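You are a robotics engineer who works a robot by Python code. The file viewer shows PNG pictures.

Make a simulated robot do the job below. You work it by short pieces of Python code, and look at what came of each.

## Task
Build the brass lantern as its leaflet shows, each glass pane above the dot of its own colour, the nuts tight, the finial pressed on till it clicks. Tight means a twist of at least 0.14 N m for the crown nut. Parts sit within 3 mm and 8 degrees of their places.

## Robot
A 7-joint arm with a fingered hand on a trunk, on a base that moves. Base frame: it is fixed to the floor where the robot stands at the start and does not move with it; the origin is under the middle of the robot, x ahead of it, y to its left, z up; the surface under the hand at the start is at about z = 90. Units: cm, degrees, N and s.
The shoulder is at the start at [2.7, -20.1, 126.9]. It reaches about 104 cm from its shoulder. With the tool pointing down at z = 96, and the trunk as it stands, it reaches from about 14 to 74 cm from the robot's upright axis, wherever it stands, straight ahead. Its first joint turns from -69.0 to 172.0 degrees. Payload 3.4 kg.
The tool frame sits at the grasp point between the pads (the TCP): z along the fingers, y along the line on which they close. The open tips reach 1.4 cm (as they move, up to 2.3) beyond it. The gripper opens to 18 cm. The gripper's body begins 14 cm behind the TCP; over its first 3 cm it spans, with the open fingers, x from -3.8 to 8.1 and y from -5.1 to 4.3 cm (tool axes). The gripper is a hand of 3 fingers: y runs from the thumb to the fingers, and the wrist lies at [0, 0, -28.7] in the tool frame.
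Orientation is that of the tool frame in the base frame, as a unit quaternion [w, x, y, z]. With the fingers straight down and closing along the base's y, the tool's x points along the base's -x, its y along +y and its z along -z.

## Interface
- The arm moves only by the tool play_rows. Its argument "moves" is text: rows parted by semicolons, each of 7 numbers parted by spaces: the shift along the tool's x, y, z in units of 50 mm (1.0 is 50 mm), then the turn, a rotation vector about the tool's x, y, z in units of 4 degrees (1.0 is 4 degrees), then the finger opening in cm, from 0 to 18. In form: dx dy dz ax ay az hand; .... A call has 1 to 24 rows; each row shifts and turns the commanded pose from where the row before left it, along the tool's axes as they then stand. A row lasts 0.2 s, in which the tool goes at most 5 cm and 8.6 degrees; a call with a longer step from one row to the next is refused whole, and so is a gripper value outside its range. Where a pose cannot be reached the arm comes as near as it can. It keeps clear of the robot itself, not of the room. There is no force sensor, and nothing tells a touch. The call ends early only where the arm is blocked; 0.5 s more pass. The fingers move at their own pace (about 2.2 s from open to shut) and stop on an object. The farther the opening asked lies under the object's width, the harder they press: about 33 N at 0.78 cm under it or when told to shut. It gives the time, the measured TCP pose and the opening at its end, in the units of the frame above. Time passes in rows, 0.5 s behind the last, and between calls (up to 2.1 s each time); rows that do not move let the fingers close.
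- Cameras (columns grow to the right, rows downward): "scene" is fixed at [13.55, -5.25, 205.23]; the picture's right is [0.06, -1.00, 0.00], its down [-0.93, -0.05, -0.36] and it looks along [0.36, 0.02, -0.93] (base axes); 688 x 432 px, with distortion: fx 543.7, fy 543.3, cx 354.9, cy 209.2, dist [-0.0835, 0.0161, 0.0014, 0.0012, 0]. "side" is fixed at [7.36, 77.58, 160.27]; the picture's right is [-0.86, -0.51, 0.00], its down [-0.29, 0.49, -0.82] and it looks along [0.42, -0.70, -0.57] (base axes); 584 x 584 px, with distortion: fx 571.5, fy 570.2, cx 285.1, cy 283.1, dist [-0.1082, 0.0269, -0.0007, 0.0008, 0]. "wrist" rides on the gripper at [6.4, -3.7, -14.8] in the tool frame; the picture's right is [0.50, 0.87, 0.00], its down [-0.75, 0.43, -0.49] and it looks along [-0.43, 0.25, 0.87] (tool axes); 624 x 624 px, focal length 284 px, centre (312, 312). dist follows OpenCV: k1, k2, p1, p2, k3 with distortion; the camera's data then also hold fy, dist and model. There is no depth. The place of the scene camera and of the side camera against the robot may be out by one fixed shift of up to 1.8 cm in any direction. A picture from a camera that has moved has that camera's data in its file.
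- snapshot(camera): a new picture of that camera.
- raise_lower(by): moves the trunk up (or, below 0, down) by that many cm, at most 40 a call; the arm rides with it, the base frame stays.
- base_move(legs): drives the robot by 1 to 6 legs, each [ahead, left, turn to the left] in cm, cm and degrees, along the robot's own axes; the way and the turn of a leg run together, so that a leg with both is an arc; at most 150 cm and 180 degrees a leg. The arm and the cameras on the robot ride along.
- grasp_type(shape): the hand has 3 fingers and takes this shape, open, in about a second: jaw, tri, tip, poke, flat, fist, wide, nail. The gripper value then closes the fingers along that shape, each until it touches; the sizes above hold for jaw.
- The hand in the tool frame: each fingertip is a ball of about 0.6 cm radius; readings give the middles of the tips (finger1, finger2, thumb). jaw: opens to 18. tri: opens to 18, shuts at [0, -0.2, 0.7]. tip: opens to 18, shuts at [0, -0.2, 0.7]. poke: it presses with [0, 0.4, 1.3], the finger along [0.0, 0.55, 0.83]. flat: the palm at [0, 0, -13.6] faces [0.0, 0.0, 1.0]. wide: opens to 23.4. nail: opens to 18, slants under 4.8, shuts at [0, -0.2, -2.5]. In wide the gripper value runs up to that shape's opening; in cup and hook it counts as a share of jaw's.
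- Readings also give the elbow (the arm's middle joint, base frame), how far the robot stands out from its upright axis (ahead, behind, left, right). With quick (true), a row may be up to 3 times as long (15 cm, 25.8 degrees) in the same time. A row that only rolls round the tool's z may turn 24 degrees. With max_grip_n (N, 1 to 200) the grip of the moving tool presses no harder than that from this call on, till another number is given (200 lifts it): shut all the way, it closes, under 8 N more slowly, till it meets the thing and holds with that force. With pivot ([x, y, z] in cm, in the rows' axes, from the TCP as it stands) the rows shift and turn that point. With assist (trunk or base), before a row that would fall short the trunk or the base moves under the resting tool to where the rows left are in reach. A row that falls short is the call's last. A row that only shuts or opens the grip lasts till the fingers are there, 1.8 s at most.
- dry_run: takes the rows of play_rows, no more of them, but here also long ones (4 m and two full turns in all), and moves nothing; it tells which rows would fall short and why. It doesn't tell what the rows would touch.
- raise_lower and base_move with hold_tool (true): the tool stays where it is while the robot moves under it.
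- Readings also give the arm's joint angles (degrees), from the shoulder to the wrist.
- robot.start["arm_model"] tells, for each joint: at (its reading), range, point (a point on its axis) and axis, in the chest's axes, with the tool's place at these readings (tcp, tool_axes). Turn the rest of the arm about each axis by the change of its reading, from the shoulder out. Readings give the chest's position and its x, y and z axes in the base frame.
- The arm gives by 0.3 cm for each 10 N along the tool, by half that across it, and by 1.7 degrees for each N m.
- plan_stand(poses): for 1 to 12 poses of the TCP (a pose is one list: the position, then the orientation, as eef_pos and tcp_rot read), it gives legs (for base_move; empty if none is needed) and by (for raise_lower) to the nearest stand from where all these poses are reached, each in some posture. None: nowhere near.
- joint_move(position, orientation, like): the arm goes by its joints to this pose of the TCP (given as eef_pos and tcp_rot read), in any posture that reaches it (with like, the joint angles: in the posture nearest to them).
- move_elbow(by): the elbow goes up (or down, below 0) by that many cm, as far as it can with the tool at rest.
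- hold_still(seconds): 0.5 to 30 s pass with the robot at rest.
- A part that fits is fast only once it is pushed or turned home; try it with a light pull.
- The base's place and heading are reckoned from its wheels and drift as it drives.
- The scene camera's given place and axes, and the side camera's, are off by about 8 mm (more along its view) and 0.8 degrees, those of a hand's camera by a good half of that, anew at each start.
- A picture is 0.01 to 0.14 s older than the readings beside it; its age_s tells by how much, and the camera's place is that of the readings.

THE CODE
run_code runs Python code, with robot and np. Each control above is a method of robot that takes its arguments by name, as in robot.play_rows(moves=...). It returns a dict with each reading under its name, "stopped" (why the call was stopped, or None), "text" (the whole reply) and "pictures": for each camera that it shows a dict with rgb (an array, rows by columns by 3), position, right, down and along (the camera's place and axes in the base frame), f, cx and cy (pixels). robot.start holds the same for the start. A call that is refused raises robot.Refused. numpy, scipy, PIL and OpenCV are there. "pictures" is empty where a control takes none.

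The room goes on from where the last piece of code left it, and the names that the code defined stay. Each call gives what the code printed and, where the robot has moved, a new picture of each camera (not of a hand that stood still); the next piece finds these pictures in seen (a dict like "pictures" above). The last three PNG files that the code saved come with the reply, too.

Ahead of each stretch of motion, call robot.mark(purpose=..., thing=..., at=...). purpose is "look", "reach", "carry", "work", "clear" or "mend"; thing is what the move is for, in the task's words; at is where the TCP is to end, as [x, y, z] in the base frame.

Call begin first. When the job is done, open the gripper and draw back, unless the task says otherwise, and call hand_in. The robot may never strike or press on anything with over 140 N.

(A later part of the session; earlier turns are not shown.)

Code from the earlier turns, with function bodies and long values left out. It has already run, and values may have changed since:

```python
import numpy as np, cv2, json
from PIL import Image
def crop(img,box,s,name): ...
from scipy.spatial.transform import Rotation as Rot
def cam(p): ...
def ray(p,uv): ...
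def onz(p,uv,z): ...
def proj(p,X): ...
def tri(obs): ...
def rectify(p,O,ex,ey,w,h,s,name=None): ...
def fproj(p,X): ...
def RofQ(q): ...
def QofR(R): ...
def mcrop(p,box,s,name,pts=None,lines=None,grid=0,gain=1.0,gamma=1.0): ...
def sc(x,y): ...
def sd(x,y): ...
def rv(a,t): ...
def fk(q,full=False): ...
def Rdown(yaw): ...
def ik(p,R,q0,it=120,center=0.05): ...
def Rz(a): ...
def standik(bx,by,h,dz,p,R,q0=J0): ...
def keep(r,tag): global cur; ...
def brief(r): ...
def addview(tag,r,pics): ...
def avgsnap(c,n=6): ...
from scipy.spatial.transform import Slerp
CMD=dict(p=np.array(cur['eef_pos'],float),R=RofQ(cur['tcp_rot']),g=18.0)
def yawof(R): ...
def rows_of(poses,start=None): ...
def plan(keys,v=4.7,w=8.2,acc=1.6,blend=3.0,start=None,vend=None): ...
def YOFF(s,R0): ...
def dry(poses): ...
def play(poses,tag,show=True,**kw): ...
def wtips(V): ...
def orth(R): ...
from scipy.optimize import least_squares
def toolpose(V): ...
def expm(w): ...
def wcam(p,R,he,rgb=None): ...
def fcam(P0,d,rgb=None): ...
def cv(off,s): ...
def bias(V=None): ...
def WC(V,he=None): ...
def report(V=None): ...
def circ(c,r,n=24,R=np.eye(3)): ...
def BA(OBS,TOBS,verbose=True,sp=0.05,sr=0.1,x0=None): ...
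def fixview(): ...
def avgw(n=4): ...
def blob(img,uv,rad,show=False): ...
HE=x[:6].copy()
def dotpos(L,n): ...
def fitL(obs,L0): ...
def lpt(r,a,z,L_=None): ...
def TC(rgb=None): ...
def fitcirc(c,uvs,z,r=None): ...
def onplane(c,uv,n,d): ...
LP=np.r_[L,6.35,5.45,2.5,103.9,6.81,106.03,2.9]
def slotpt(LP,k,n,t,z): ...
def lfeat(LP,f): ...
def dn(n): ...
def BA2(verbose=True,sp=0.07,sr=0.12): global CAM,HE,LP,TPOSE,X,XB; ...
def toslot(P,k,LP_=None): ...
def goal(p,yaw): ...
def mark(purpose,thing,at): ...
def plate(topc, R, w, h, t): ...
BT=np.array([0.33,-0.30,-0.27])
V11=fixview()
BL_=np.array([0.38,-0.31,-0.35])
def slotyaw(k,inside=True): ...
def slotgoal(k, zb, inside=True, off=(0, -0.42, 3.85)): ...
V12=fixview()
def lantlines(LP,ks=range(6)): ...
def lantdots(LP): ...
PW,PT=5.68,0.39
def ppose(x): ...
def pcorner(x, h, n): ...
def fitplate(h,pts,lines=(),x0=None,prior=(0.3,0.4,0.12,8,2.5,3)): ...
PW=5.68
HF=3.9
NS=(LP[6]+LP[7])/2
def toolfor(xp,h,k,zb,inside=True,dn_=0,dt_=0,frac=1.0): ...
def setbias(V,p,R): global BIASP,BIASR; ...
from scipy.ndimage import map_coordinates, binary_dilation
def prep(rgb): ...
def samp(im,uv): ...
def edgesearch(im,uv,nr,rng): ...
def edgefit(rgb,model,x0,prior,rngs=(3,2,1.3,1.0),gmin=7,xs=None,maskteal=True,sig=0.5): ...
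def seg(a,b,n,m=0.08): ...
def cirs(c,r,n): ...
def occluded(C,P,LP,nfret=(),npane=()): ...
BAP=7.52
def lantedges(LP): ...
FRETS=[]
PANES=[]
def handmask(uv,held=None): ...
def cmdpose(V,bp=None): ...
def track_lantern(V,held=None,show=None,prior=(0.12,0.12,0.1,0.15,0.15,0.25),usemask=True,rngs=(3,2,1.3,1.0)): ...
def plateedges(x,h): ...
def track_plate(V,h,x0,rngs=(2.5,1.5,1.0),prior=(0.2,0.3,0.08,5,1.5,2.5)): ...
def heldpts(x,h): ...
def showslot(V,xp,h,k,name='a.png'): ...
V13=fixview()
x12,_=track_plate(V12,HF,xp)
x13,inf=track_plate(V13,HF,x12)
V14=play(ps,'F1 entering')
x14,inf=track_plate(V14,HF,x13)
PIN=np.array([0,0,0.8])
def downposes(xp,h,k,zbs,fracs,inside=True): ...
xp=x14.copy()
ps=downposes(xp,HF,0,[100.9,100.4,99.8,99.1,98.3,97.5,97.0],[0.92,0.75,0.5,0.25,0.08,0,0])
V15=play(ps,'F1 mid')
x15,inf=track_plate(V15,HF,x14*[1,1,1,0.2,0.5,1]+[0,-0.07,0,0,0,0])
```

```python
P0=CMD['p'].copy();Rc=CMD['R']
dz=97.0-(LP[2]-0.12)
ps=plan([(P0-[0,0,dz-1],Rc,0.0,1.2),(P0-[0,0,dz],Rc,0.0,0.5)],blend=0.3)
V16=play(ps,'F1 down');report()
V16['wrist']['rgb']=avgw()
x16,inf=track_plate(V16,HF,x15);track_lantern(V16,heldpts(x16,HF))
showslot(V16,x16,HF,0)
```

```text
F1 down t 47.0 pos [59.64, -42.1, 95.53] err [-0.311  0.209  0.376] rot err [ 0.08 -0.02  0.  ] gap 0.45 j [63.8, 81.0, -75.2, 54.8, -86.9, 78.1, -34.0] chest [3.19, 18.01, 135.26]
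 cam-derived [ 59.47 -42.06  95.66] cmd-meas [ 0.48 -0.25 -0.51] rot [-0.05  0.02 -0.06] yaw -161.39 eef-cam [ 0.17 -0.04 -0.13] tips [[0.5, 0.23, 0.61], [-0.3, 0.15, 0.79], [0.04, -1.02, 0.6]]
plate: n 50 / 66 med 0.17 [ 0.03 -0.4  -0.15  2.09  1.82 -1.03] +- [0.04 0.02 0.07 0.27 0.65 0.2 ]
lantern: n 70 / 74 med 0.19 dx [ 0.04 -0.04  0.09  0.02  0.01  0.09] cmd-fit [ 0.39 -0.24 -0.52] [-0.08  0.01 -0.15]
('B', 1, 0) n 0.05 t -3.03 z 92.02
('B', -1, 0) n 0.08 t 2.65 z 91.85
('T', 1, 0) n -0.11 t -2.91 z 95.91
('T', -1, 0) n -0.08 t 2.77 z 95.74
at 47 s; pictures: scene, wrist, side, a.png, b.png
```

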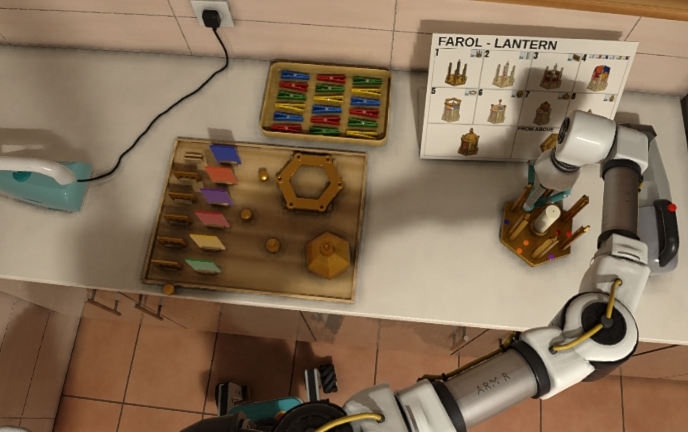

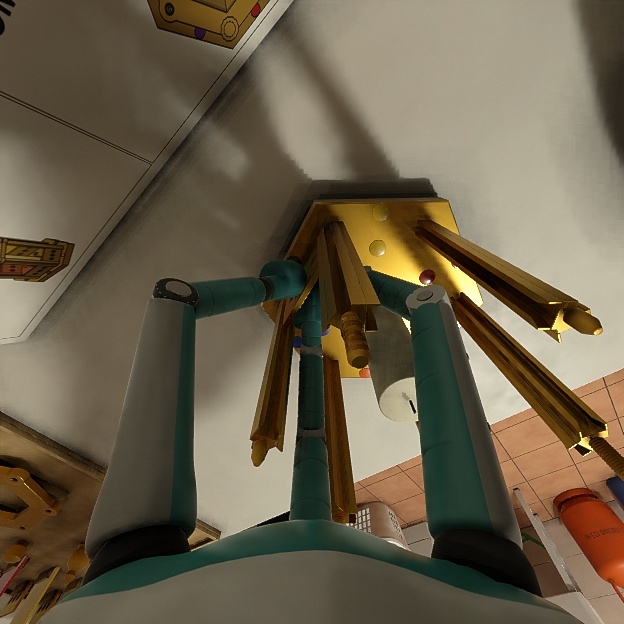

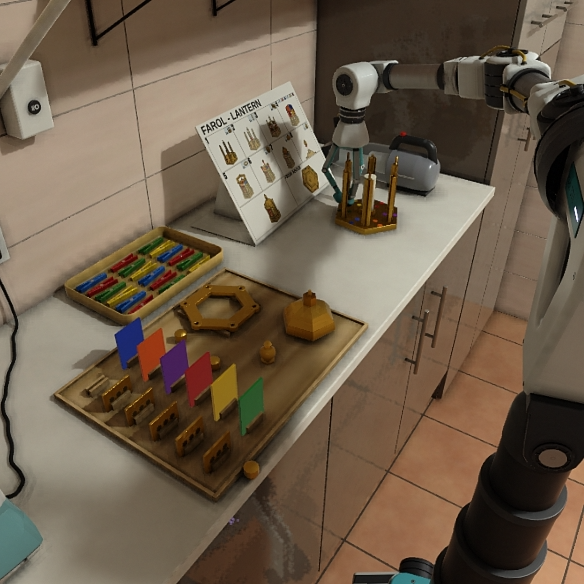

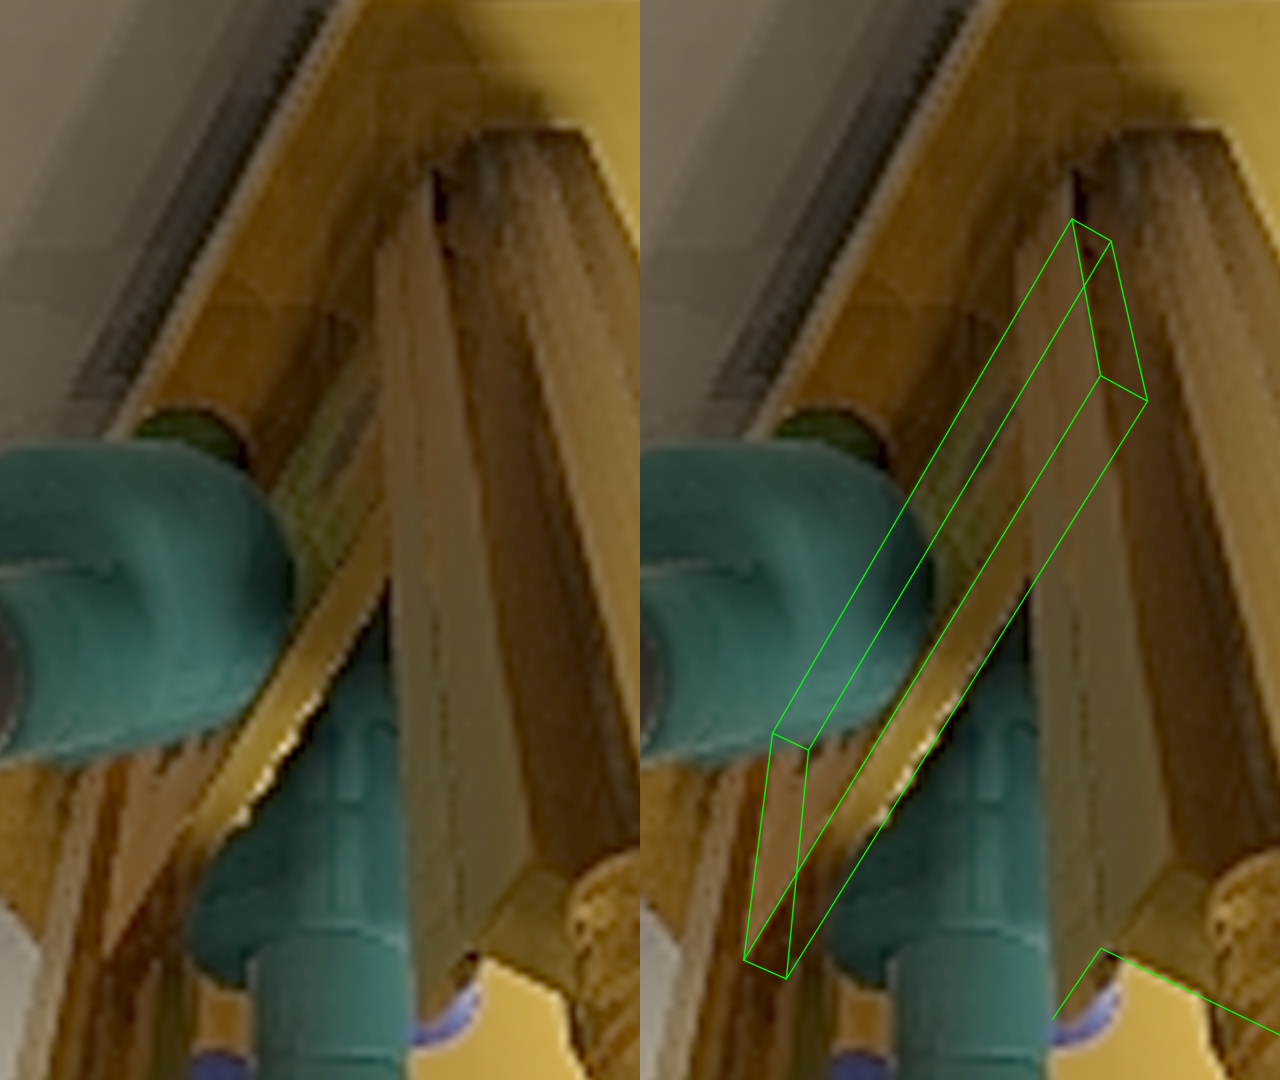

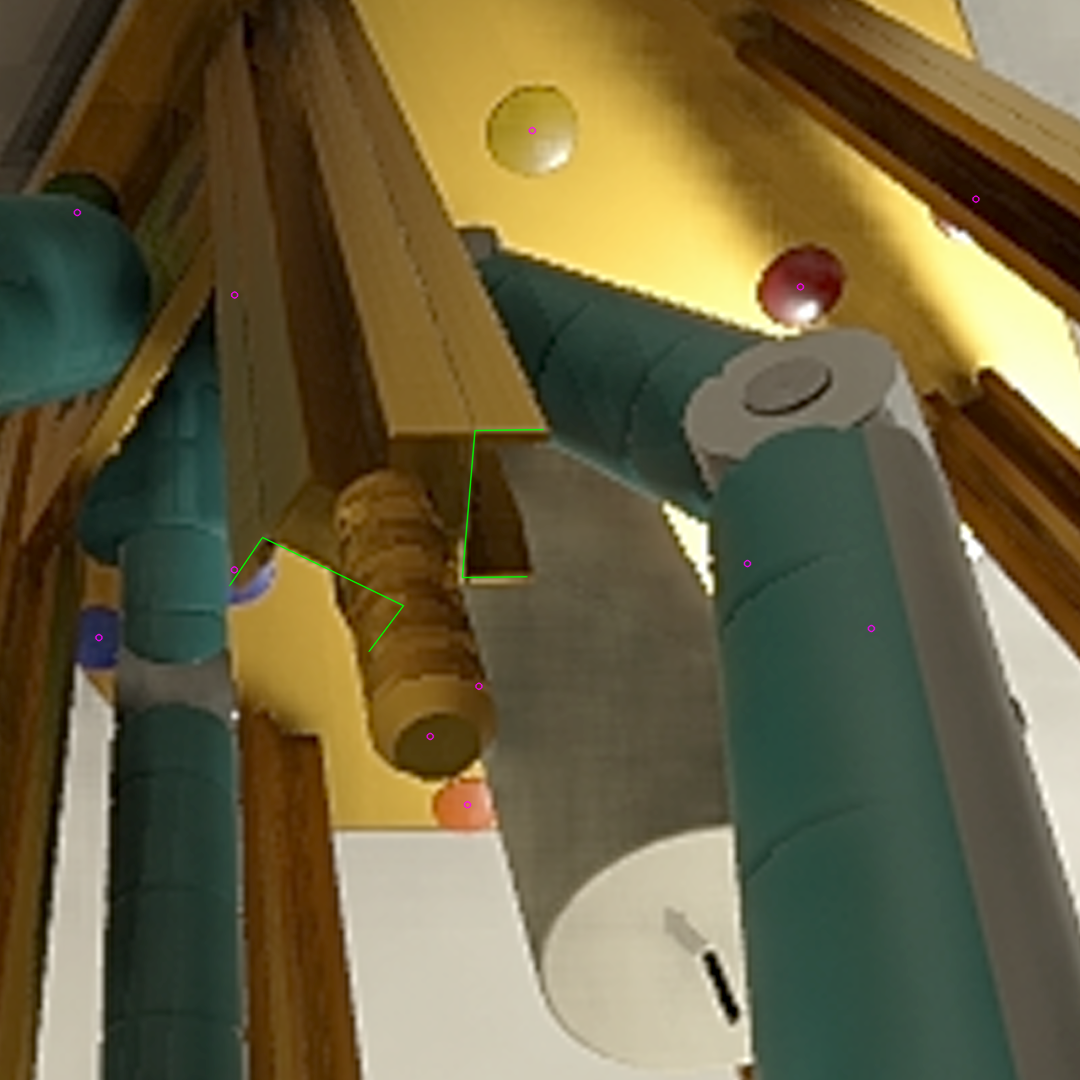

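```python
FRETS.append(0)
ROWF=np.array([[69.02,34.65],[63.82,34.95],[58.63,35.25],[53.42,35.55],[48.21,35.86],[43.01,36.15]]);ZF=94.48
ROWP=np.array([[68.50,26.15],[63.31,26.46],[58.09,26.75],[52.90,27.05],[47.70,27.36],[42.51,27.65]]);ZP=98.55
def release_up(thing,ztop,gap=2.0,up=0.0):
    P0=CMD['p'].copy();Rc=CMD['R']
    mark('clear',thing,np.r_[P0[:2]-BL_[:2],ztop])
    ps=[(P0+[0,0,up/2],Rc,gap*0.6),(P0+[0,0,up],Rc,gap),(P0+[0,0,up+0.1],Rc,gap)]
    ps+=plan([(np.r_[P0[:2],ztop+BL_[2]],Rc,gap+0.2,3.5)],start=dict(CMD,p=ps[-1][0],g=gap))
    return play(ps,'clear '+thing)
def to_rack(top,thing,yaw=176.45,zmid=108.0,hover=7.0):
    g=np.array(top)+Rdown(yaw)@[0,0.36,0]
    mark('reach',thing,g)
    y0=CMD['yaw'];yy=yaw+0.22;P=CMD['p']
    pre=g+BT+[0,0,hover]
    d=pre[:2]-P[:2];d/=np.linalg.norm(d)
    k1=np.r_[P[:2]+d*16,max(P[2],110.5)+0.8];k2=np.r_[pre[:2]-d*12,max(zmid,pre[2]+2)]
    Ltot=np.linalg.norm(pre[:2]-P[:2]);fr=lambda s:y0+(yy-y0)*s
    ps=plan([(k1,fr(16/Ltot*0.9),2.6),(k2,fr(min(1,(Ltot-12)/Ltot*1.08)),3.4),(pre+[0,0,2.0],yy,3.4),(pre,yy,3.4)],blend=2.5)
    r=dry(ps)
    if 'every row is in reach' not in r['text']: raise RuntimeError('reach')
    V=play(ps,'pre '+thing);V['wrist']['rgb']=avgw();return V
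def rack_fit(V,top,h,yaw=176.45,show='a.png'):
    p=V['cmd']['p']-BT;R=Rdown(V['cmd']['yaw']-0.22)
    c=R.T@(np.array(top)-p);x0=np.r_[c,0,0,0]
    x0[5]=-(yaw-(V['cmd']['yaw']-0.22)+90)%180-90
    def E(x):
        P=lambda *n:pcorner(x,h,n)
        S=[seg(P('T',1,-1),P('T',-1,-1),16),seg(P('T',1,1),P('T',-1,1),16),seg(P('T',1,-1),P('T',1,1),4,0.25),seg(P('T',-1,-1),P('T',-1,1),4,0.25)]
        return np.vstack([s[0] for s in S]),np.vstack([s[1] for s in S])
    cc=TC(V['wrist']['rgb'])
    x,inf=edgefit(V['wrist']['rgb'],lambda x:tuple(fproj(cc,a) for a in E(x)),x0,np.array([0.15,0.15,0.02,0.01,0.01,0.6]),rngs=(2,1.3,1.0),gmin=4,sig=0.4)
    print('rack: n',inf['n'],'med %.2f'%inf['med'],'shift (tool)',(x-x0).round(2))
    if show:
        a=mcrop(cc,(270,205,350,305),7,None,gamma=0.65);b=mcrop(cc,(270,205,350,305),7,None,gamma=0.65,lines=plate(*ppose(x),PW,h,PT)[:1])
        Image.fromarray(np.hstack([a,b])).save(show)
    return p+R@x[:3]
Va=release_up('brass panel',110.5)
Va['wrist']['rgb']=avgw();track_lantern(Va)
top=np.r_[ROWF[1],ZF]
Vb=to_rack(top,'brass panel');report()
top2=rack_fit(Vb,top,HF);print(top2)
c=wcam(*Va['fit'],HE,Va['wrist']['rgb'])
mcrop(c,(265,165,465,365),5,'b.png',pts=lantdots(LP),lines=lantlines(LP)+plate(slotpt(LP,0,NS,0,LP[2]+HF),Rdown(slotyaw(0)),PW,HF,PT)[:1],gamma=0.75);
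```

```text
clear brass panel t 50.1 pos [59.46, -42.09, 110.56] err [-0.491  0.219  0.41 ] rot err [ 0.11 -0.18  0.1 ] gap 2.09 j [77.9, 82.7, -66.1, 57.6, -97.8, 98.5, -33.0] chest [3.19, 18.0, 135.26]
lantern: n 104 / 126 med 0.24 dx [-0.04  0.01  0.01 -0.01  0.06  0.07] cmd-fit [ 0.39 -0.27 -0.44] [-0.11  0.03 -0.13]
20 rows; dry: every row is in reach
fingertips at the last pose, as now bent (base frame): [[62.6, 33.5, 100.7], [62.7, 36.4, 100.7], [65.2, 34.8, 100.7]]
pre brass panel t 54.5 pos [63.5, 34.75, 101.53] err [-0.291  0.078  0.32 ] rot err [-0.16  0.    0.25] gap 3.26 j [78.2, 10.3, -73.6, 58.1, -108.0, 95.5, 60.0] chest [3.43, 18.86, 135.1]
 cam-derived [ 63.41  34.83 101.48] cmd-meas [ 0.38 -0.16 -0.27] rot [ 0.16  0.07 -0.08] yaw 176.75 eef-cam [ 0.09 -0.08  0.05] tips [[2.03, 1.19, 0.73], [-2.12, 1.28, 0.68], [0.03, -2.33, 0.8]]
rack: n 40 med 0.18 shift (tool) [-0.05 -0.05 -0.    0.   -0.    0.08]
[63.868 35.001 94.48 ]
at 54 s; pictures: scene, wrist, side, a.png, b.png
```

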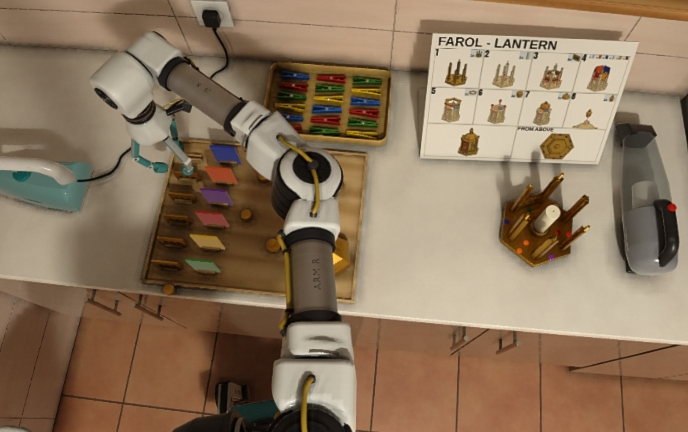

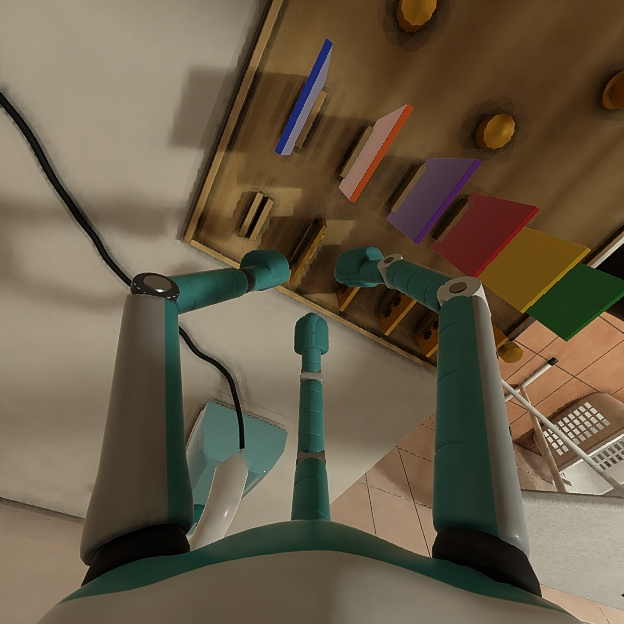

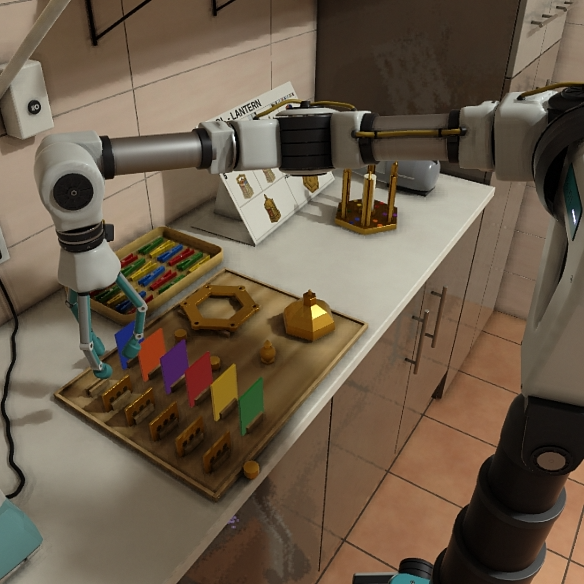

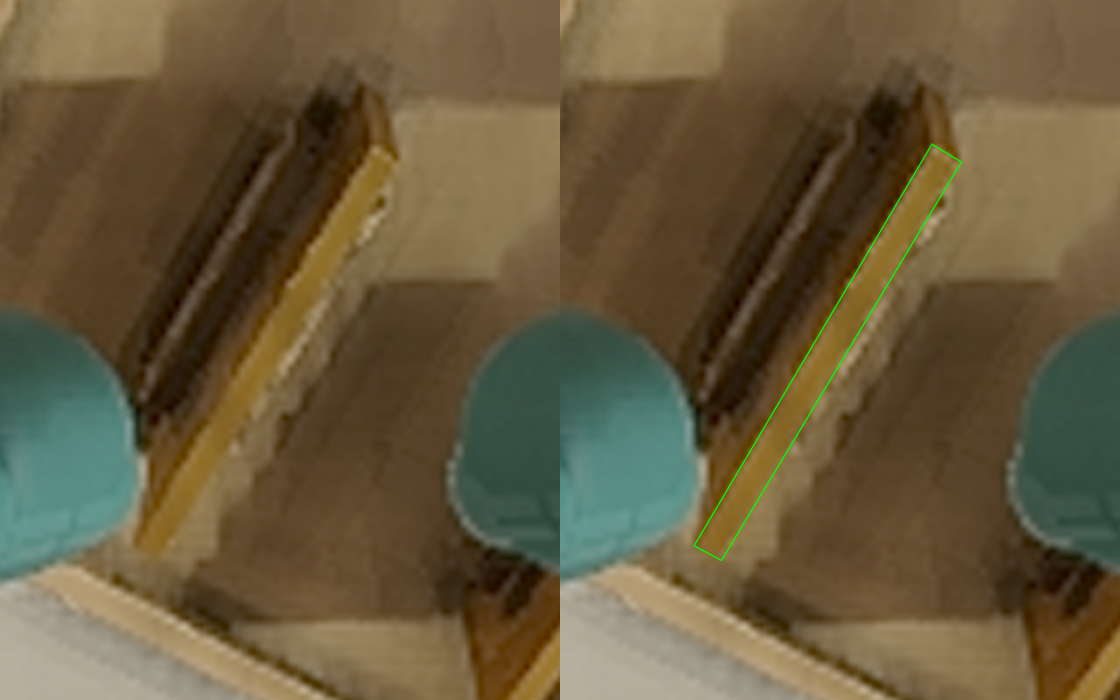

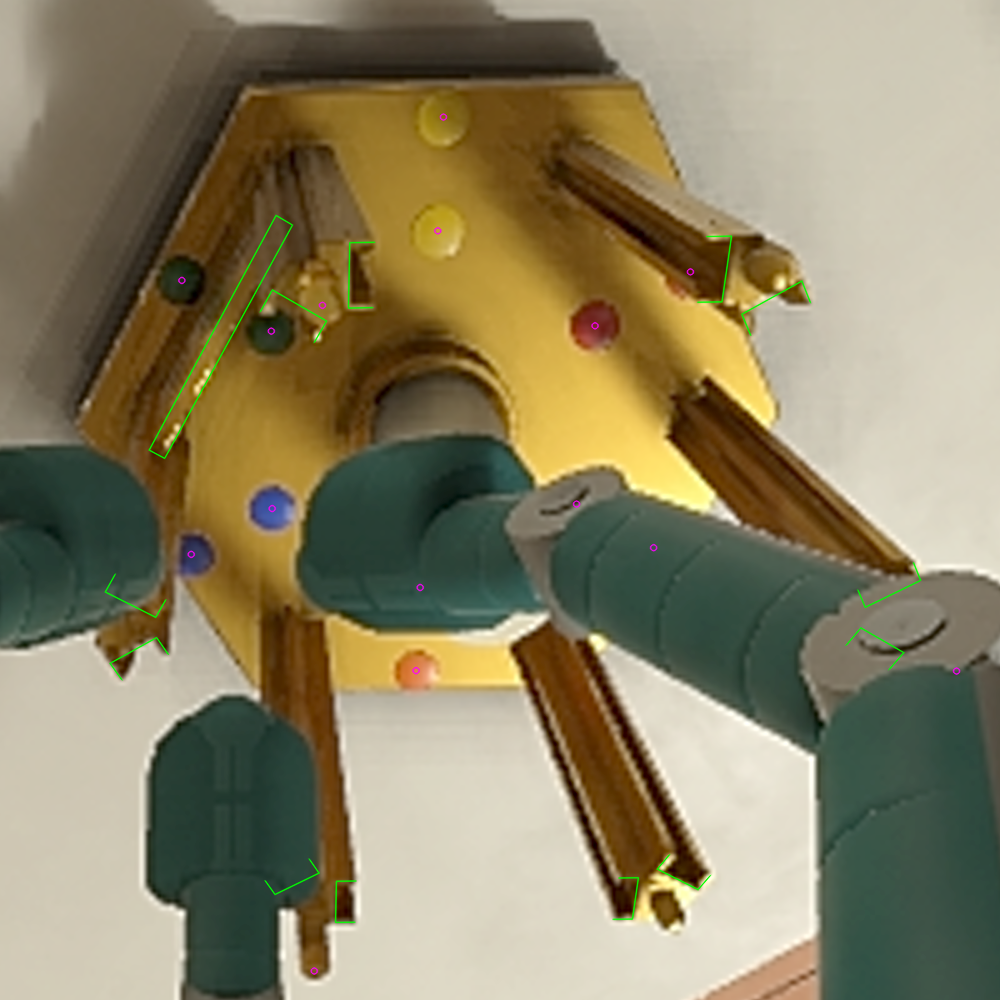

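```python
XEXP=np.array([-0.03,-0.33,-0.12,6.1,1.0,-1.2])
def grip_plate(top,yaw=176.45,force=10,dz=0.05):
    g=np.array(top)+Rdown(yaw)@[0,0.36,0]+[0,0,dz]+BT;yy=CMD['yaw']
    ps=plan([(g+[0,0,3],yy,3.2),(g,yy,2.8,2.0)],blend=1.5)
    ps+=[(g,ps[-1][1],0.0),(g,ps[-1][1],0.0)]
    V=play(ps,'grip',max_grip_n=force);print('tips',V['tips'].tolist());return V
def tiltpose(R,y):
    """pose R given as (unwrapped yaw, R) for the planner"""
    return R
def plan2(keys,**kw):
    """keys with (pos, yaw unwrapped, tilt matrix or None, gap[, v])"""
    s=kw.get('start') or CMD;out=[];prev=s['yaw'];pp=s['p'];gp=s['g']
    tprev=Rot.from_matrix(s['R']@Rdown(s['yaw']).T).as_rotvec()
    for k in keys:
        t=np.zeros(3) if k[2] is None else Rot.from_matrix(k[2]@Rdown(k[1]).T).as_rotvec()
        n=int(abs(k[1]-prev)//120)+1
        for j in range(1,n+1):
            a=j/n;R=Rot.from_rotvec(tprev+(t-tprev)*a).as_matrix()@Rdown(prev+(k[1]-prev)*a)
            out.append((pp+(np.array(k[0])-pp)*a,R,gp+(k[3]-gp)*a)+tuple(k[4:]))
        prev=k[1];pp=np.array(k[0],float);tprev=t;gp=k[3]
    return plan(out,**kw)
def carry_plate(k,h,thing,xe,inside=True,zb=105.0,zlift=107.0):
    global BIASP,BIASR
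    BIASP=BL_.copy();BIASR=np.eye(3)
    p,R=toolfor(xe,h,k,zb,inside);p=p+BIASP;y=slotyaw(k,inside)
    mark('carry',thing,slotgoal(k,LP[2]+(0 if h<5 else HF),inside,(0,-0.4,h-0.1))[0])
    P0=CMD['p'].copy();y0=CMD['yaw']
    hi=107.3+h+1.0
    d=p[:2]-P0[:2];Lt=np.linalg.norm(d);d/=Lt
    keys=[(P0+[0,0,2.3],y0,None,0.0,1.4),(np.r_[P0[:2],zlift],y0,None,0.0),(np.r_[p[:2]-d*17,hi+0.8],y0+(y-y0)*0.86,None,0.0),(np.r_[p[:2],hi+0.5],y,R,0.0),(p,y,R,0.0,2.0)]
    ps=plan2(keys,blend=2.0)
    r=dry(ps)
    if 'every row is in reach' not in r['text']: raise RuntimeError('reach')
    V=play(ps,'over slot %d'%k);V['wrist']['rgb']=avgw()
    xp,_=track_plate(V,h,xe,rngs=(3,2,1.3,1.0));track_lantern(V,heldpts(xp,h));showslot(V,xp,h,k)
    return V,xp
Vg=grip_plate(top2)
if 0.25<cur['finger_gap']<0.7:
    V,xp=carry_plate(1,HF,'brass panel',XEXP)
```

```text
grip t 57.4 pos [63.52, 35.02, 94.54] err [-0.319  0.297  0.279] rot err [-0.17 -0.16  0.25] gap 0.38 j [73.5, 9.4, -75.8, 55.1, -110.4, 89.5, 58.5] chest [3.45, 18.84, 135.1]
tips [[0.43, 0.42, 0.7], [-0.53, 0.4, 0.6], [-0.02, -0.83, 0.68]]
24 rows; dry: every row is in reach
fingertips at the last pose, as now bent (base frame): [[55.8, -39.1, 108.1], [55.0, -38.9, 108.2], [55.7, -37.8, 108.0]]
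over slot 1 t 62.8 pos [55.43, -38.62, 108.82] err [-0.414  0.119  0.355] rot err [-0.2   0.08 -0.28] gap 0.35 j [71.6, 88.3, -65.4, 75.3, -98.5, 97.6, -80.9] chest [3.11, 18.0, 135.23]
plate: n 49 / 66 med 0.43 [ 0.02 -0.35 -0.03  3.71 -1.08 -3.57] +- [0.03 0.01 0.05 0.33 0.52 0.19]
lantern: n 118 / 118 med 0.16 dx [ 0.04  0.02  0.01 -0.02 -0.01  0.11] cmd-fit [ 0.33 -0.28 -0.37] [ 0.19 -0.18  0.1 ]
('B', 1, 0) n -0.09 t -2.77 z 104.81
('B', -1, 0) n -0.30 t 2.90 z 105.06
('T', 1, 0) n 0.09 t -2.93 z 108.71
('T', -1, 0) n -0.12 t 2.74 z 108.95
at 63 s; pictures: scene, wrist, side, a.png, b.png
```

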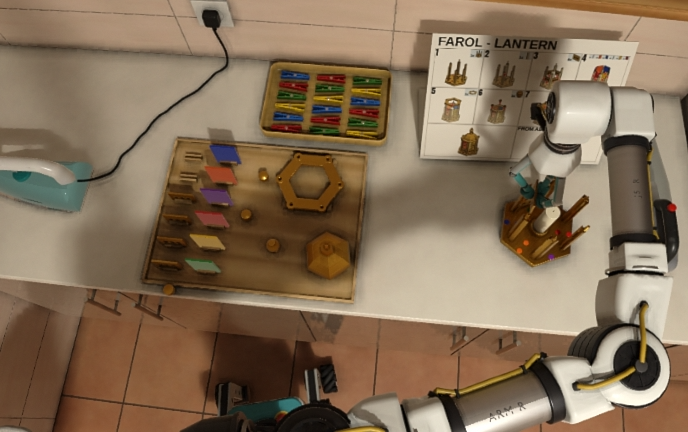

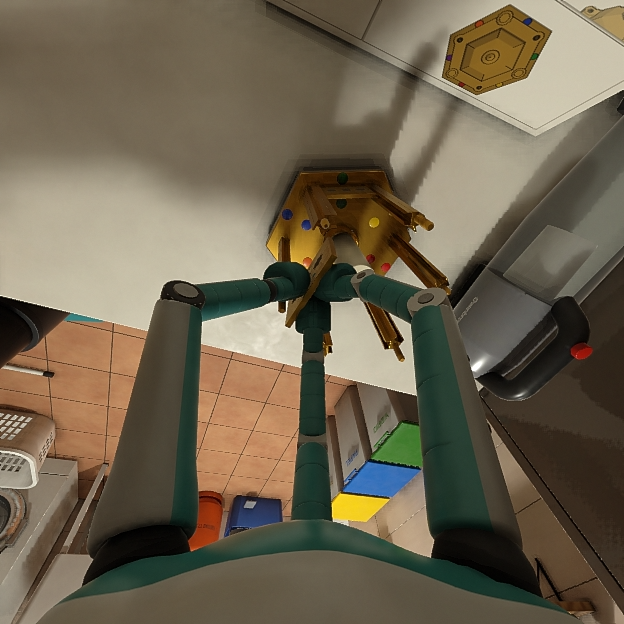

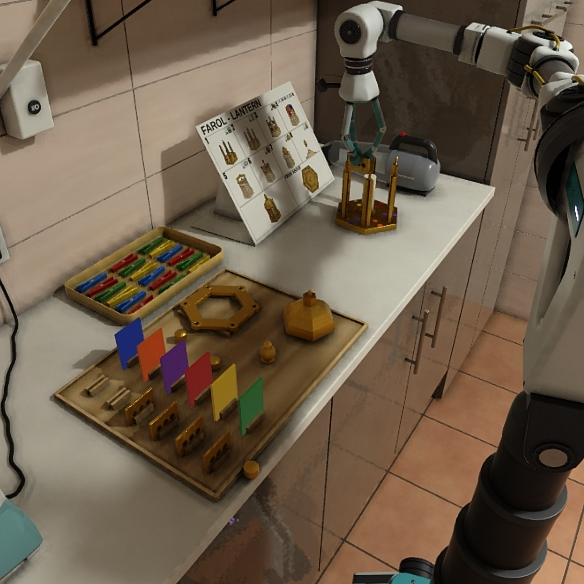

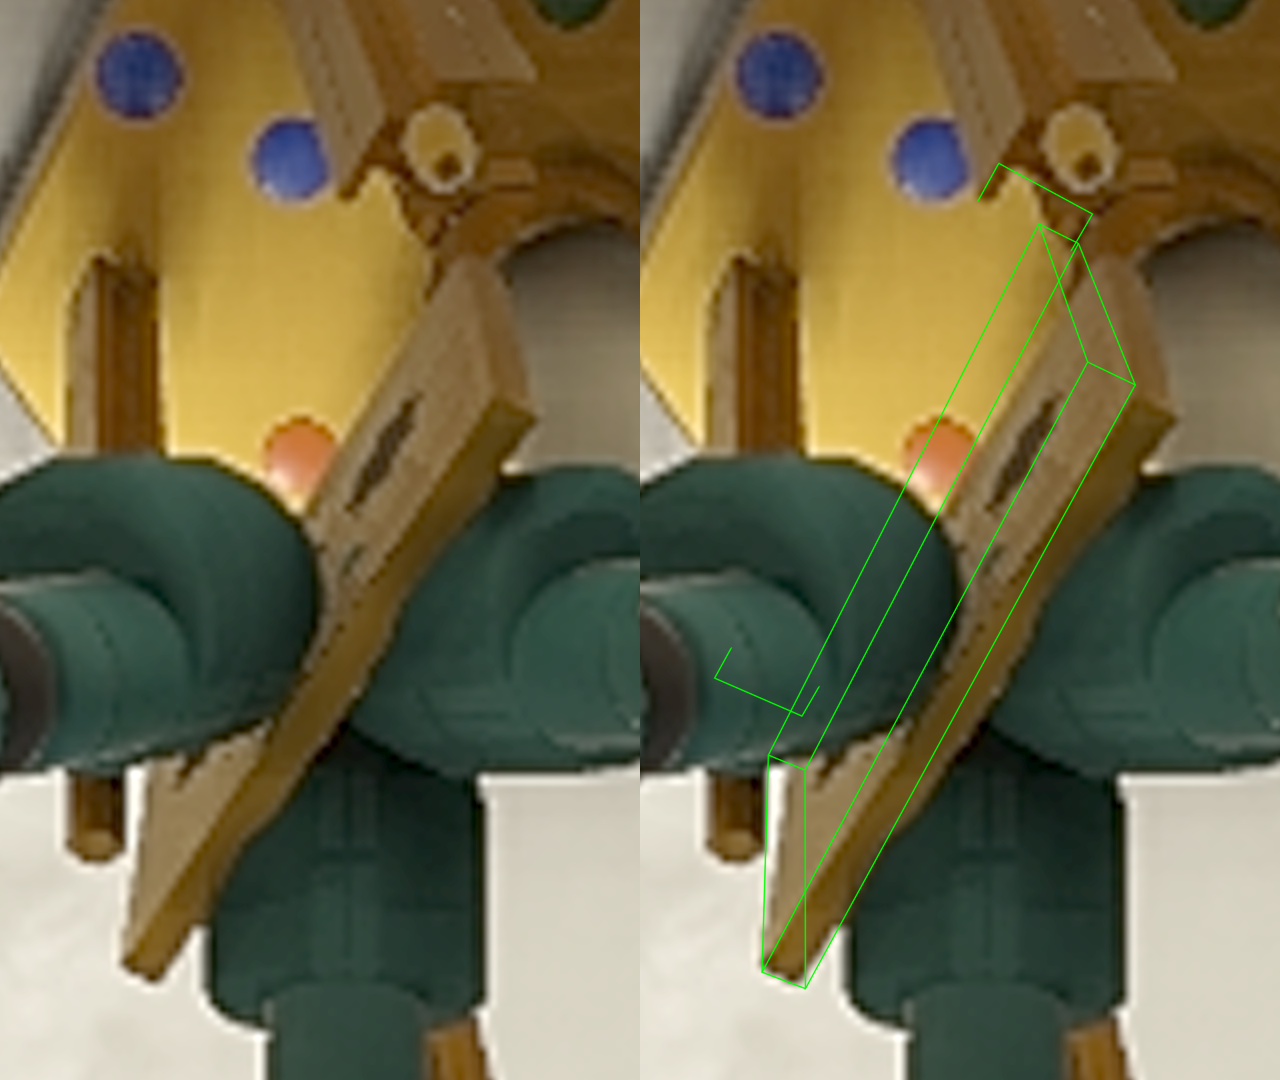

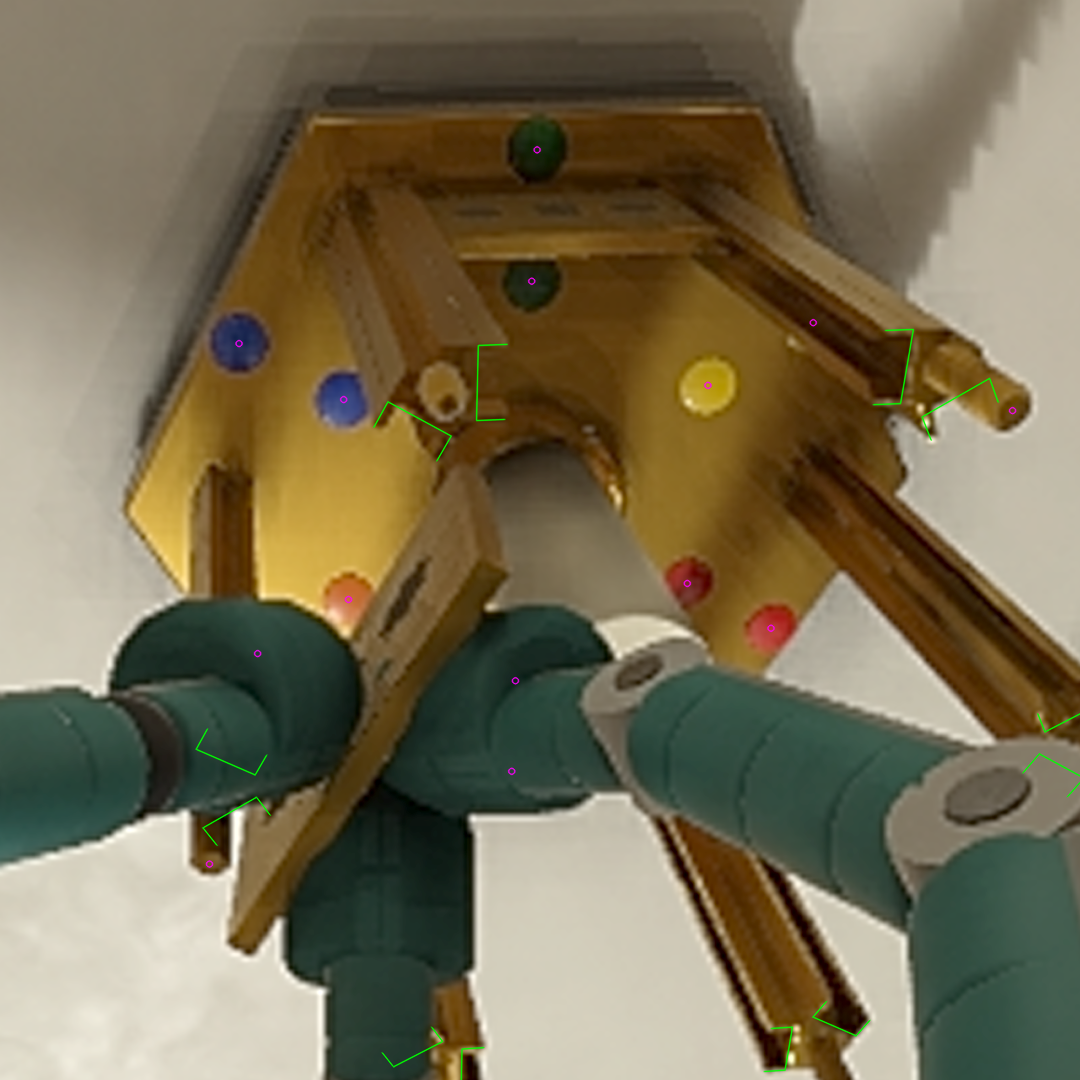

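```python
def search_plate(V,h,xe,span=(0.2,0.35,0.05,6,1.5,3),N=5000,seed=0):
    im,teal=prep(V['wrist']['rgb']);teal=binary_dilation(teal,iterations=1)
    ims=cv2.GaussianBlur(im,(0,0),0.7)
    gx=cv2.Sobel(ims,cv2.CV_32F,1,0,ksize=3)/8;gy=cv2.Sobel(ims,cv2.CV_32F,0,1,ksize=3)/8
    A0,B0=plateedges(np.zeros(6),h);C,Rc,K,_=cam(TC());rng=np.random.default_rng(seed)
    def score(Xs):
        Rs=Rot.from_rotvec(np.radians(Xs[:,3:])).as_matrix()
        def pj(P):
            Y=(np.einsum('nij,mj->nmi',Rs,P)+Xs[:,None,:3]-C)@Rc.T;return Y[...,:2]/Y[...,2:]*K[0,0]+K[:2,2]
        a=pj(A0);t=pj(B0)-a;t/=np.linalg.norm(t,axis=2,keepdims=True)
        mx,my=a[...,0].astype(np.float32),a[...,1].astype(np.float32)
        g=np.linalg.norm(-t[...,1:]*cv2.remap(gx,mx,my,cv2.INTER_LINEAR)+t[...,:1]*cv2.remap(gy,mx,my,cv2.INTER_LINEAR),axis=2)
        tl=cv2.remap(teal.astype(np.float32),mx,my,cv2.INTER_LINEAR)
        return (np.tanh(g/8)*(1-tl)+0.5*tl).mean(1)
    Xs=np.array(xe)+rng.uniform(-1,1,(N,6))*span
    for it in range(5):
        s=score(Xs);top=Xs[np.argsort(-s)[:40]]
        Xs=np.vstack([top,np.repeat(top,40,0)+rng.normal(size=(1600,6))*np.array(span)*0.12*0.7**it])
    s=score(Xs);x=Xs[np.argmax(s)];print('search %.2f'%s.max(),x.round(2));return x
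XEXP=np.array([-0.02,-0.25,-0.1,3.5,1.0,-0.3])
def measure_plate(V,h,k,xe):
    x=search_plate(V,h,xe);c=TC()
    def model(x):
        A,B=plateedges(x,h);return fproj(c,A),fproj(c,B)
    xp,inf=edgefit(V['wrist']['rgb'],model,xe,np.array((0.2,0.3,0.06,6,1.5,3)),rngs=(1.3,1.0,1.0),gmin=4,sig=0.4,xs=x)
    print('plate: n',inf['n'],'/',inf['of'],'med %.2f'%inf['med'],xp.round(2),'+-',inf['sd'].round(2))
    track_lantern(V,heldpts(xp,h));showslot(V,xp,h,k);return xp
for Vv in (V11,V13): search_plate(Vv,HF,XEXP)
xp=measure_plate(V,HF,1,XEXP)
```

```text
search 0.85 [-0.11 -0.33 -0.1   1.76  1.47 -0.36]
search 0.93 [ 0.   -0.37 -0.12  6.68  2.74 -0.98]
search 0.95 [ 0.01 -0.17 -0.07  0.78  0.55  0.45]
plate: n 64 / 66 med 0.11 [-0.01 -0.17 -0.06  0.71  0.66  0.44] +- [0.01 0.01 0.04 0.17 0.29 0.14]
lantern: n 118 / 118 med 0.16 dx [ 0.04  0.02  0.01 -0.02 -0.01  0.11] cmd-fit [ 0.33 -0.28 -0.37] [ 0.19 -0.18  0.1 ]
('B', 1, 0) n -0.66 t -2.87 z 104.97
('B', -1, 0) n -0.49 t 2.80 z 105.01
('T', 1, 0) n -0.28 t -2.91 z 108.85
('T', -1, 0) n -0.11 t 2.77 z 108.89
at 63 s; pictures: a.png, b.png
```

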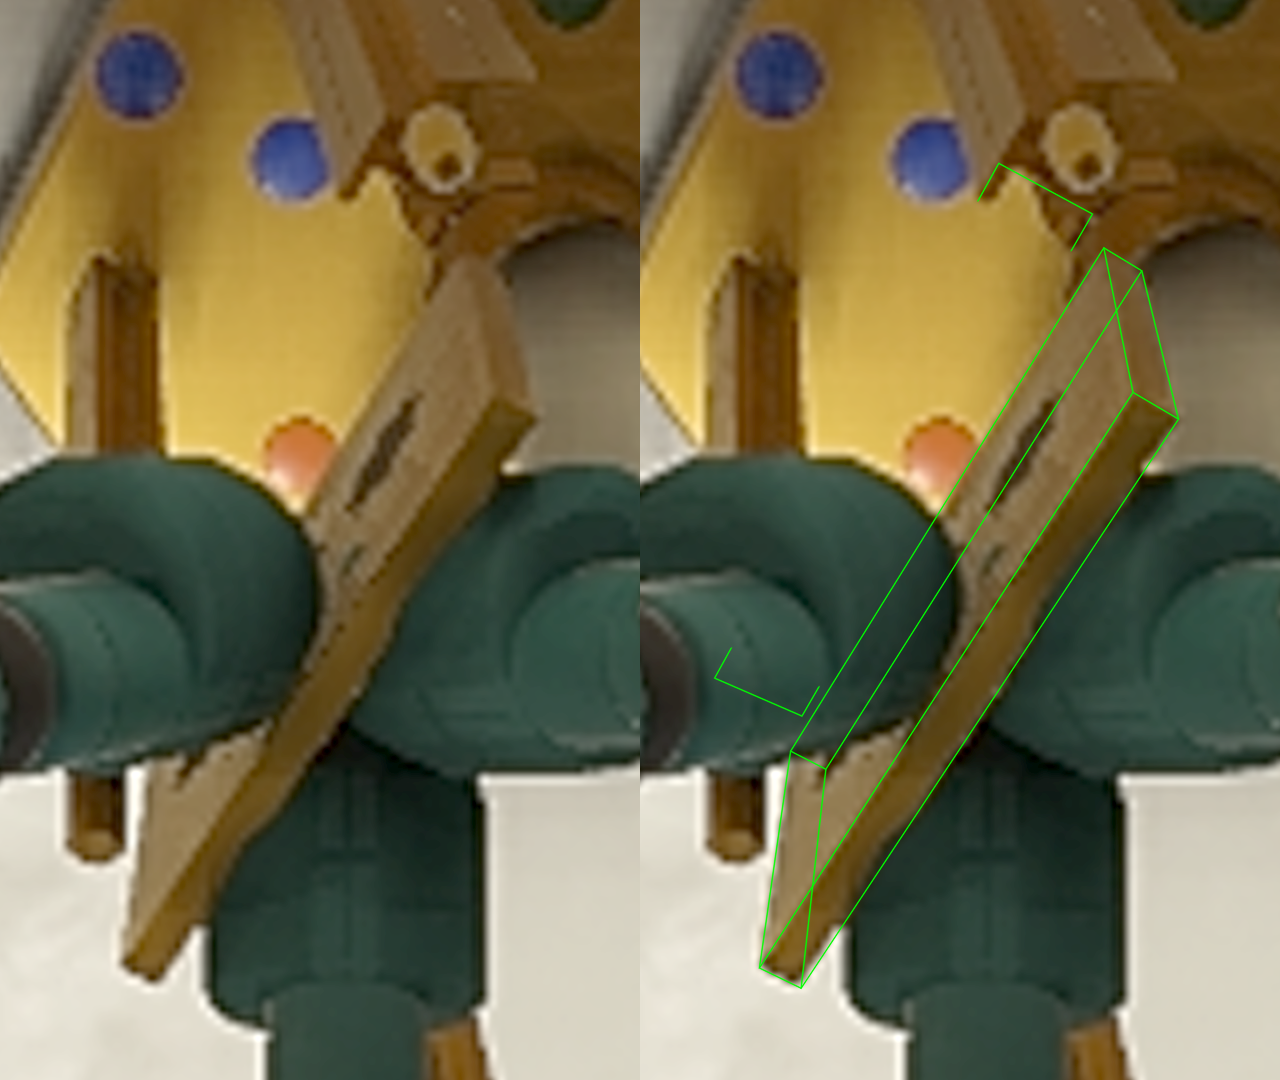

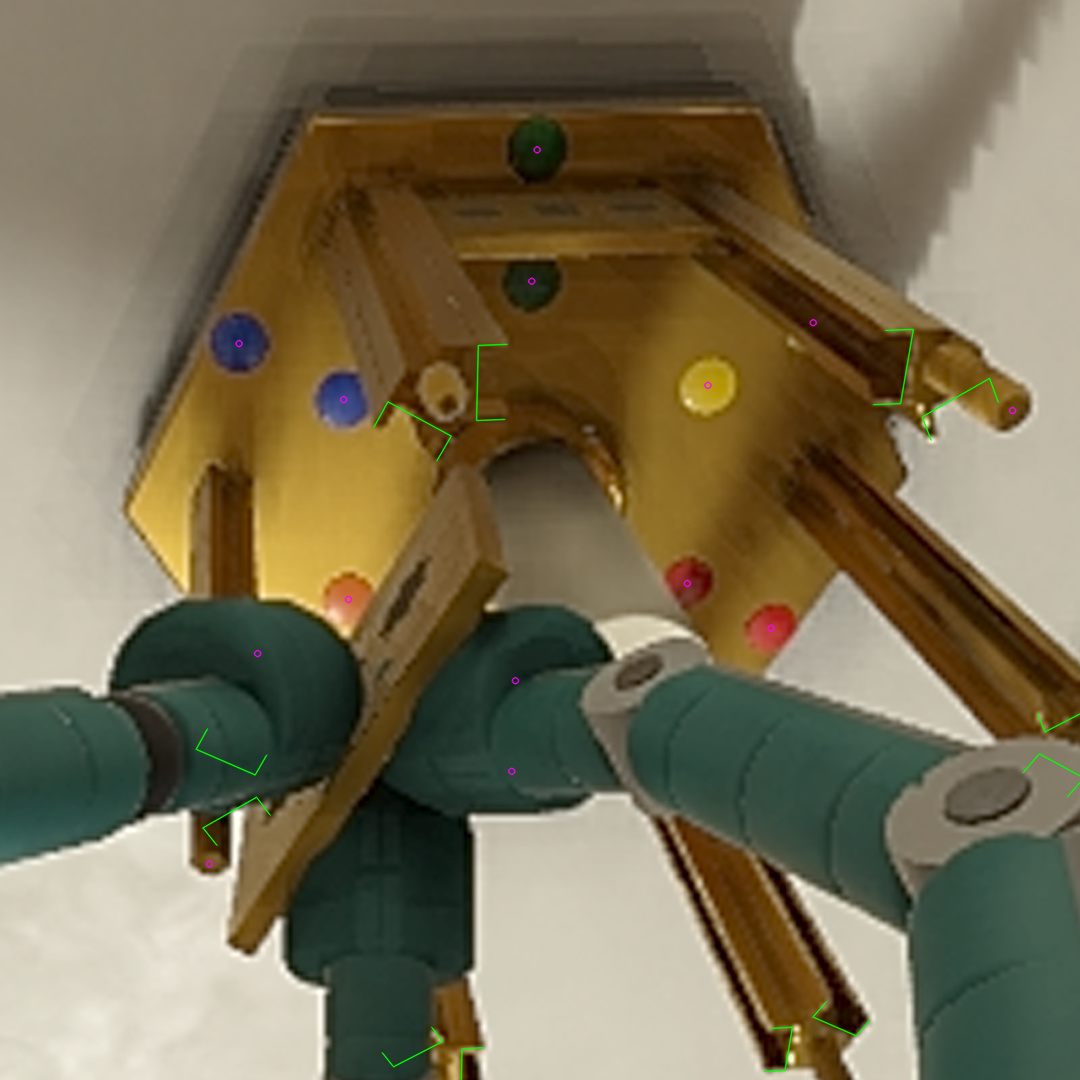

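```python
def platepose(xp,k,h,zb,tilt=None,inside=True):
    c,Rh=ppose(xp);pin=c+Rh@PIN;Rp=Rdown(slotyaw(k,inside))
    a=np.array(xp[3:6]) if tilt is None else np.array([tilt,xp[4],xp[5]])
    Rt=Rp@expm(a).T
    return (slotpt(LP,k,NS,0,zb+h-PIN[2])-Rt@pin+BIASP,BIASR@Rt,0.0)
def insert_plate(V,xp,k,h,zend,inside=True,deep_tilt=None,roll_bias=0.7):
    global BIASP
    xq=xp.copy();xq[4]-=roll_bias
    # keep the seen lower corner where it was measured
    xq[0]+=0.5*np.radians(roll_bias)*h*0.5
    setbias(V,*V['fit'])
    p,R=V['fit'];z0=(p+R@pcorner(xp,h,('B',0,0)))[2]
    mark('work','brass panel' if h<5 else 'glass pane',platepose(xq,k,h,zend,None,inside)[0]-BIASP)
    a=platepose(xq,k,h,104.7,None,inside)
    ang=np.degrees(np.linalg.norm(Rot.from_matrix(a[1]@CMD['R'].T).as_rotvec()));lat=np.linalg.norm((a[0]-CMD['p'])[:2])
    n=int(max(2,np.ceil(ang/2.0),np.ceil(lat/0.15)));n=min(n,5)
    sl=Slerp([0,1],Rot.from_matrix([CMD['R'],a[1]]))
    ps=[(CMD['p']+(a[0]-CMD['p'])*(j/n),sl(j/n).as_matrix(),0.0) for j in range(1,n+1)]
    ps+=[platepose(xq,k,h,z,None,inside) for z in (104.5,104.2,103.85,103.45,102.9,102.3,101.9)]
    V2=play(ps,'enter %d'%k);V2['wrist']['rgb']=avgw(2)
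    x2,inf=track_plate(V2,h,xp,rngs=(1.5,1.0));p,R,_=track_lantern(V2,heldpts(x2,h))
    dzb=(V2['cmd']['p']-p)[2]-BIASP[2]
    ok=abs(x2[2]-xp[2])<0.2 and abs(dzb)<0.25 and inf['med']<0.25
    print('entry ok' if ok else 'ENTRY DOUBT',round(dzb,2))
    if not ok: showslot(V2,x2,h,k);return V2,x2,False
    BIASP=np.r_[(BIASP+V2['cmd']['p']-p)[:2]/2,-0.42]
    zs=[101.6,101.0,100.2,99.3]
    z=zs[-1]
    while z-1.1>zend+1.0: z-=1.1;zs.append(z)
    zs+=[(z+zend+0.3)/2,zend+0.3,zend+0.05,zend-0.1]
    t0=xq[3];t1=t0 if deep_tilt is None else deep_tilt
    ps=[platepose(xq,k,h,z,t0+(t1-t0)*np.clip((101.5-z)/3.0,0,1),inside) for z in zs]
    V3=play(ps,'down %d'%k);V3['wrist']['rgb']=avgw(2)
    x3,inf=track_plate(V3,h,x2+[0,0,0,(t1-t0)*0.7,0,0],rngs=(2,1.3,1.0));p,R,_=track_lantern(V3,heldpts(x3,h));showslot(V3,x3,h,k)
    return V3,x3,True
V,x3,ok=insert_plate(V,xp,1,HF,LP[2],deep_tilt=-2.2)
```

```text
enter 1 t 65.1 pos [55.33, -38.46, 105.71] err [-0.472  0.073  0.334] rot err [-0.2  -0.19  0.19] gap 0.35 j [67.7, 90.7, -68.0, 74.1, -90.6, 89.1, -85.5] chest [3.11, 17.99, 135.23]
plate: n 62 / 66 med 0.13 [-0.   -0.17 -0.06  0.69  0.2   0.75] +- [0.02 0.01 0.05 0.19 0.44 0.15]
lantern: n 111 / 113 med 0.20 dx [0.09 0.04 0.05 0.   0.01 0.09] cmd-fit [ 0.34 -0.25 -0.39] [ 0.27 -0.03 -0.18]
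entry ok -0.02
down 1 t 68.3 pos [55.54, -38.26, 95.5] err [-0.257  0.297  0.299] rot err [-0.11 -0.06  0.06] gap 0.36 j [58.4, 88.5, -74.3, 69.6, -83.2, 74.2, -89.1] chest [3.09, 18.0, 135.23]
plate: n 53 / 66 med 0.19 [-0.02 -0.19 -0.02 -2.22  1.32 -0.24] +- [0.03 0.02 0.07 0.21 0.6  0.19]
lantern: n 68 / 68 med 0.15 dx [ 0.12  0.04  0.02 -0.05 -0.    0.1 ] cmd-fit [ 0.3  -0.32 -0.47] [ 0.3  -0.2  -0.17]
('B', 1, 0) n 0.08 t -2.94 z 91.87
('B', -1, 0) n -0.02 t 2.74 z 91.74
('T', 1, 0) n 0.08 t -2.84 z 95.77
('T', -1, 0) n -0.01 t 2.84 z 95.64
at 68 s; pictures: scene, wrist, side, a.png, b.png
```

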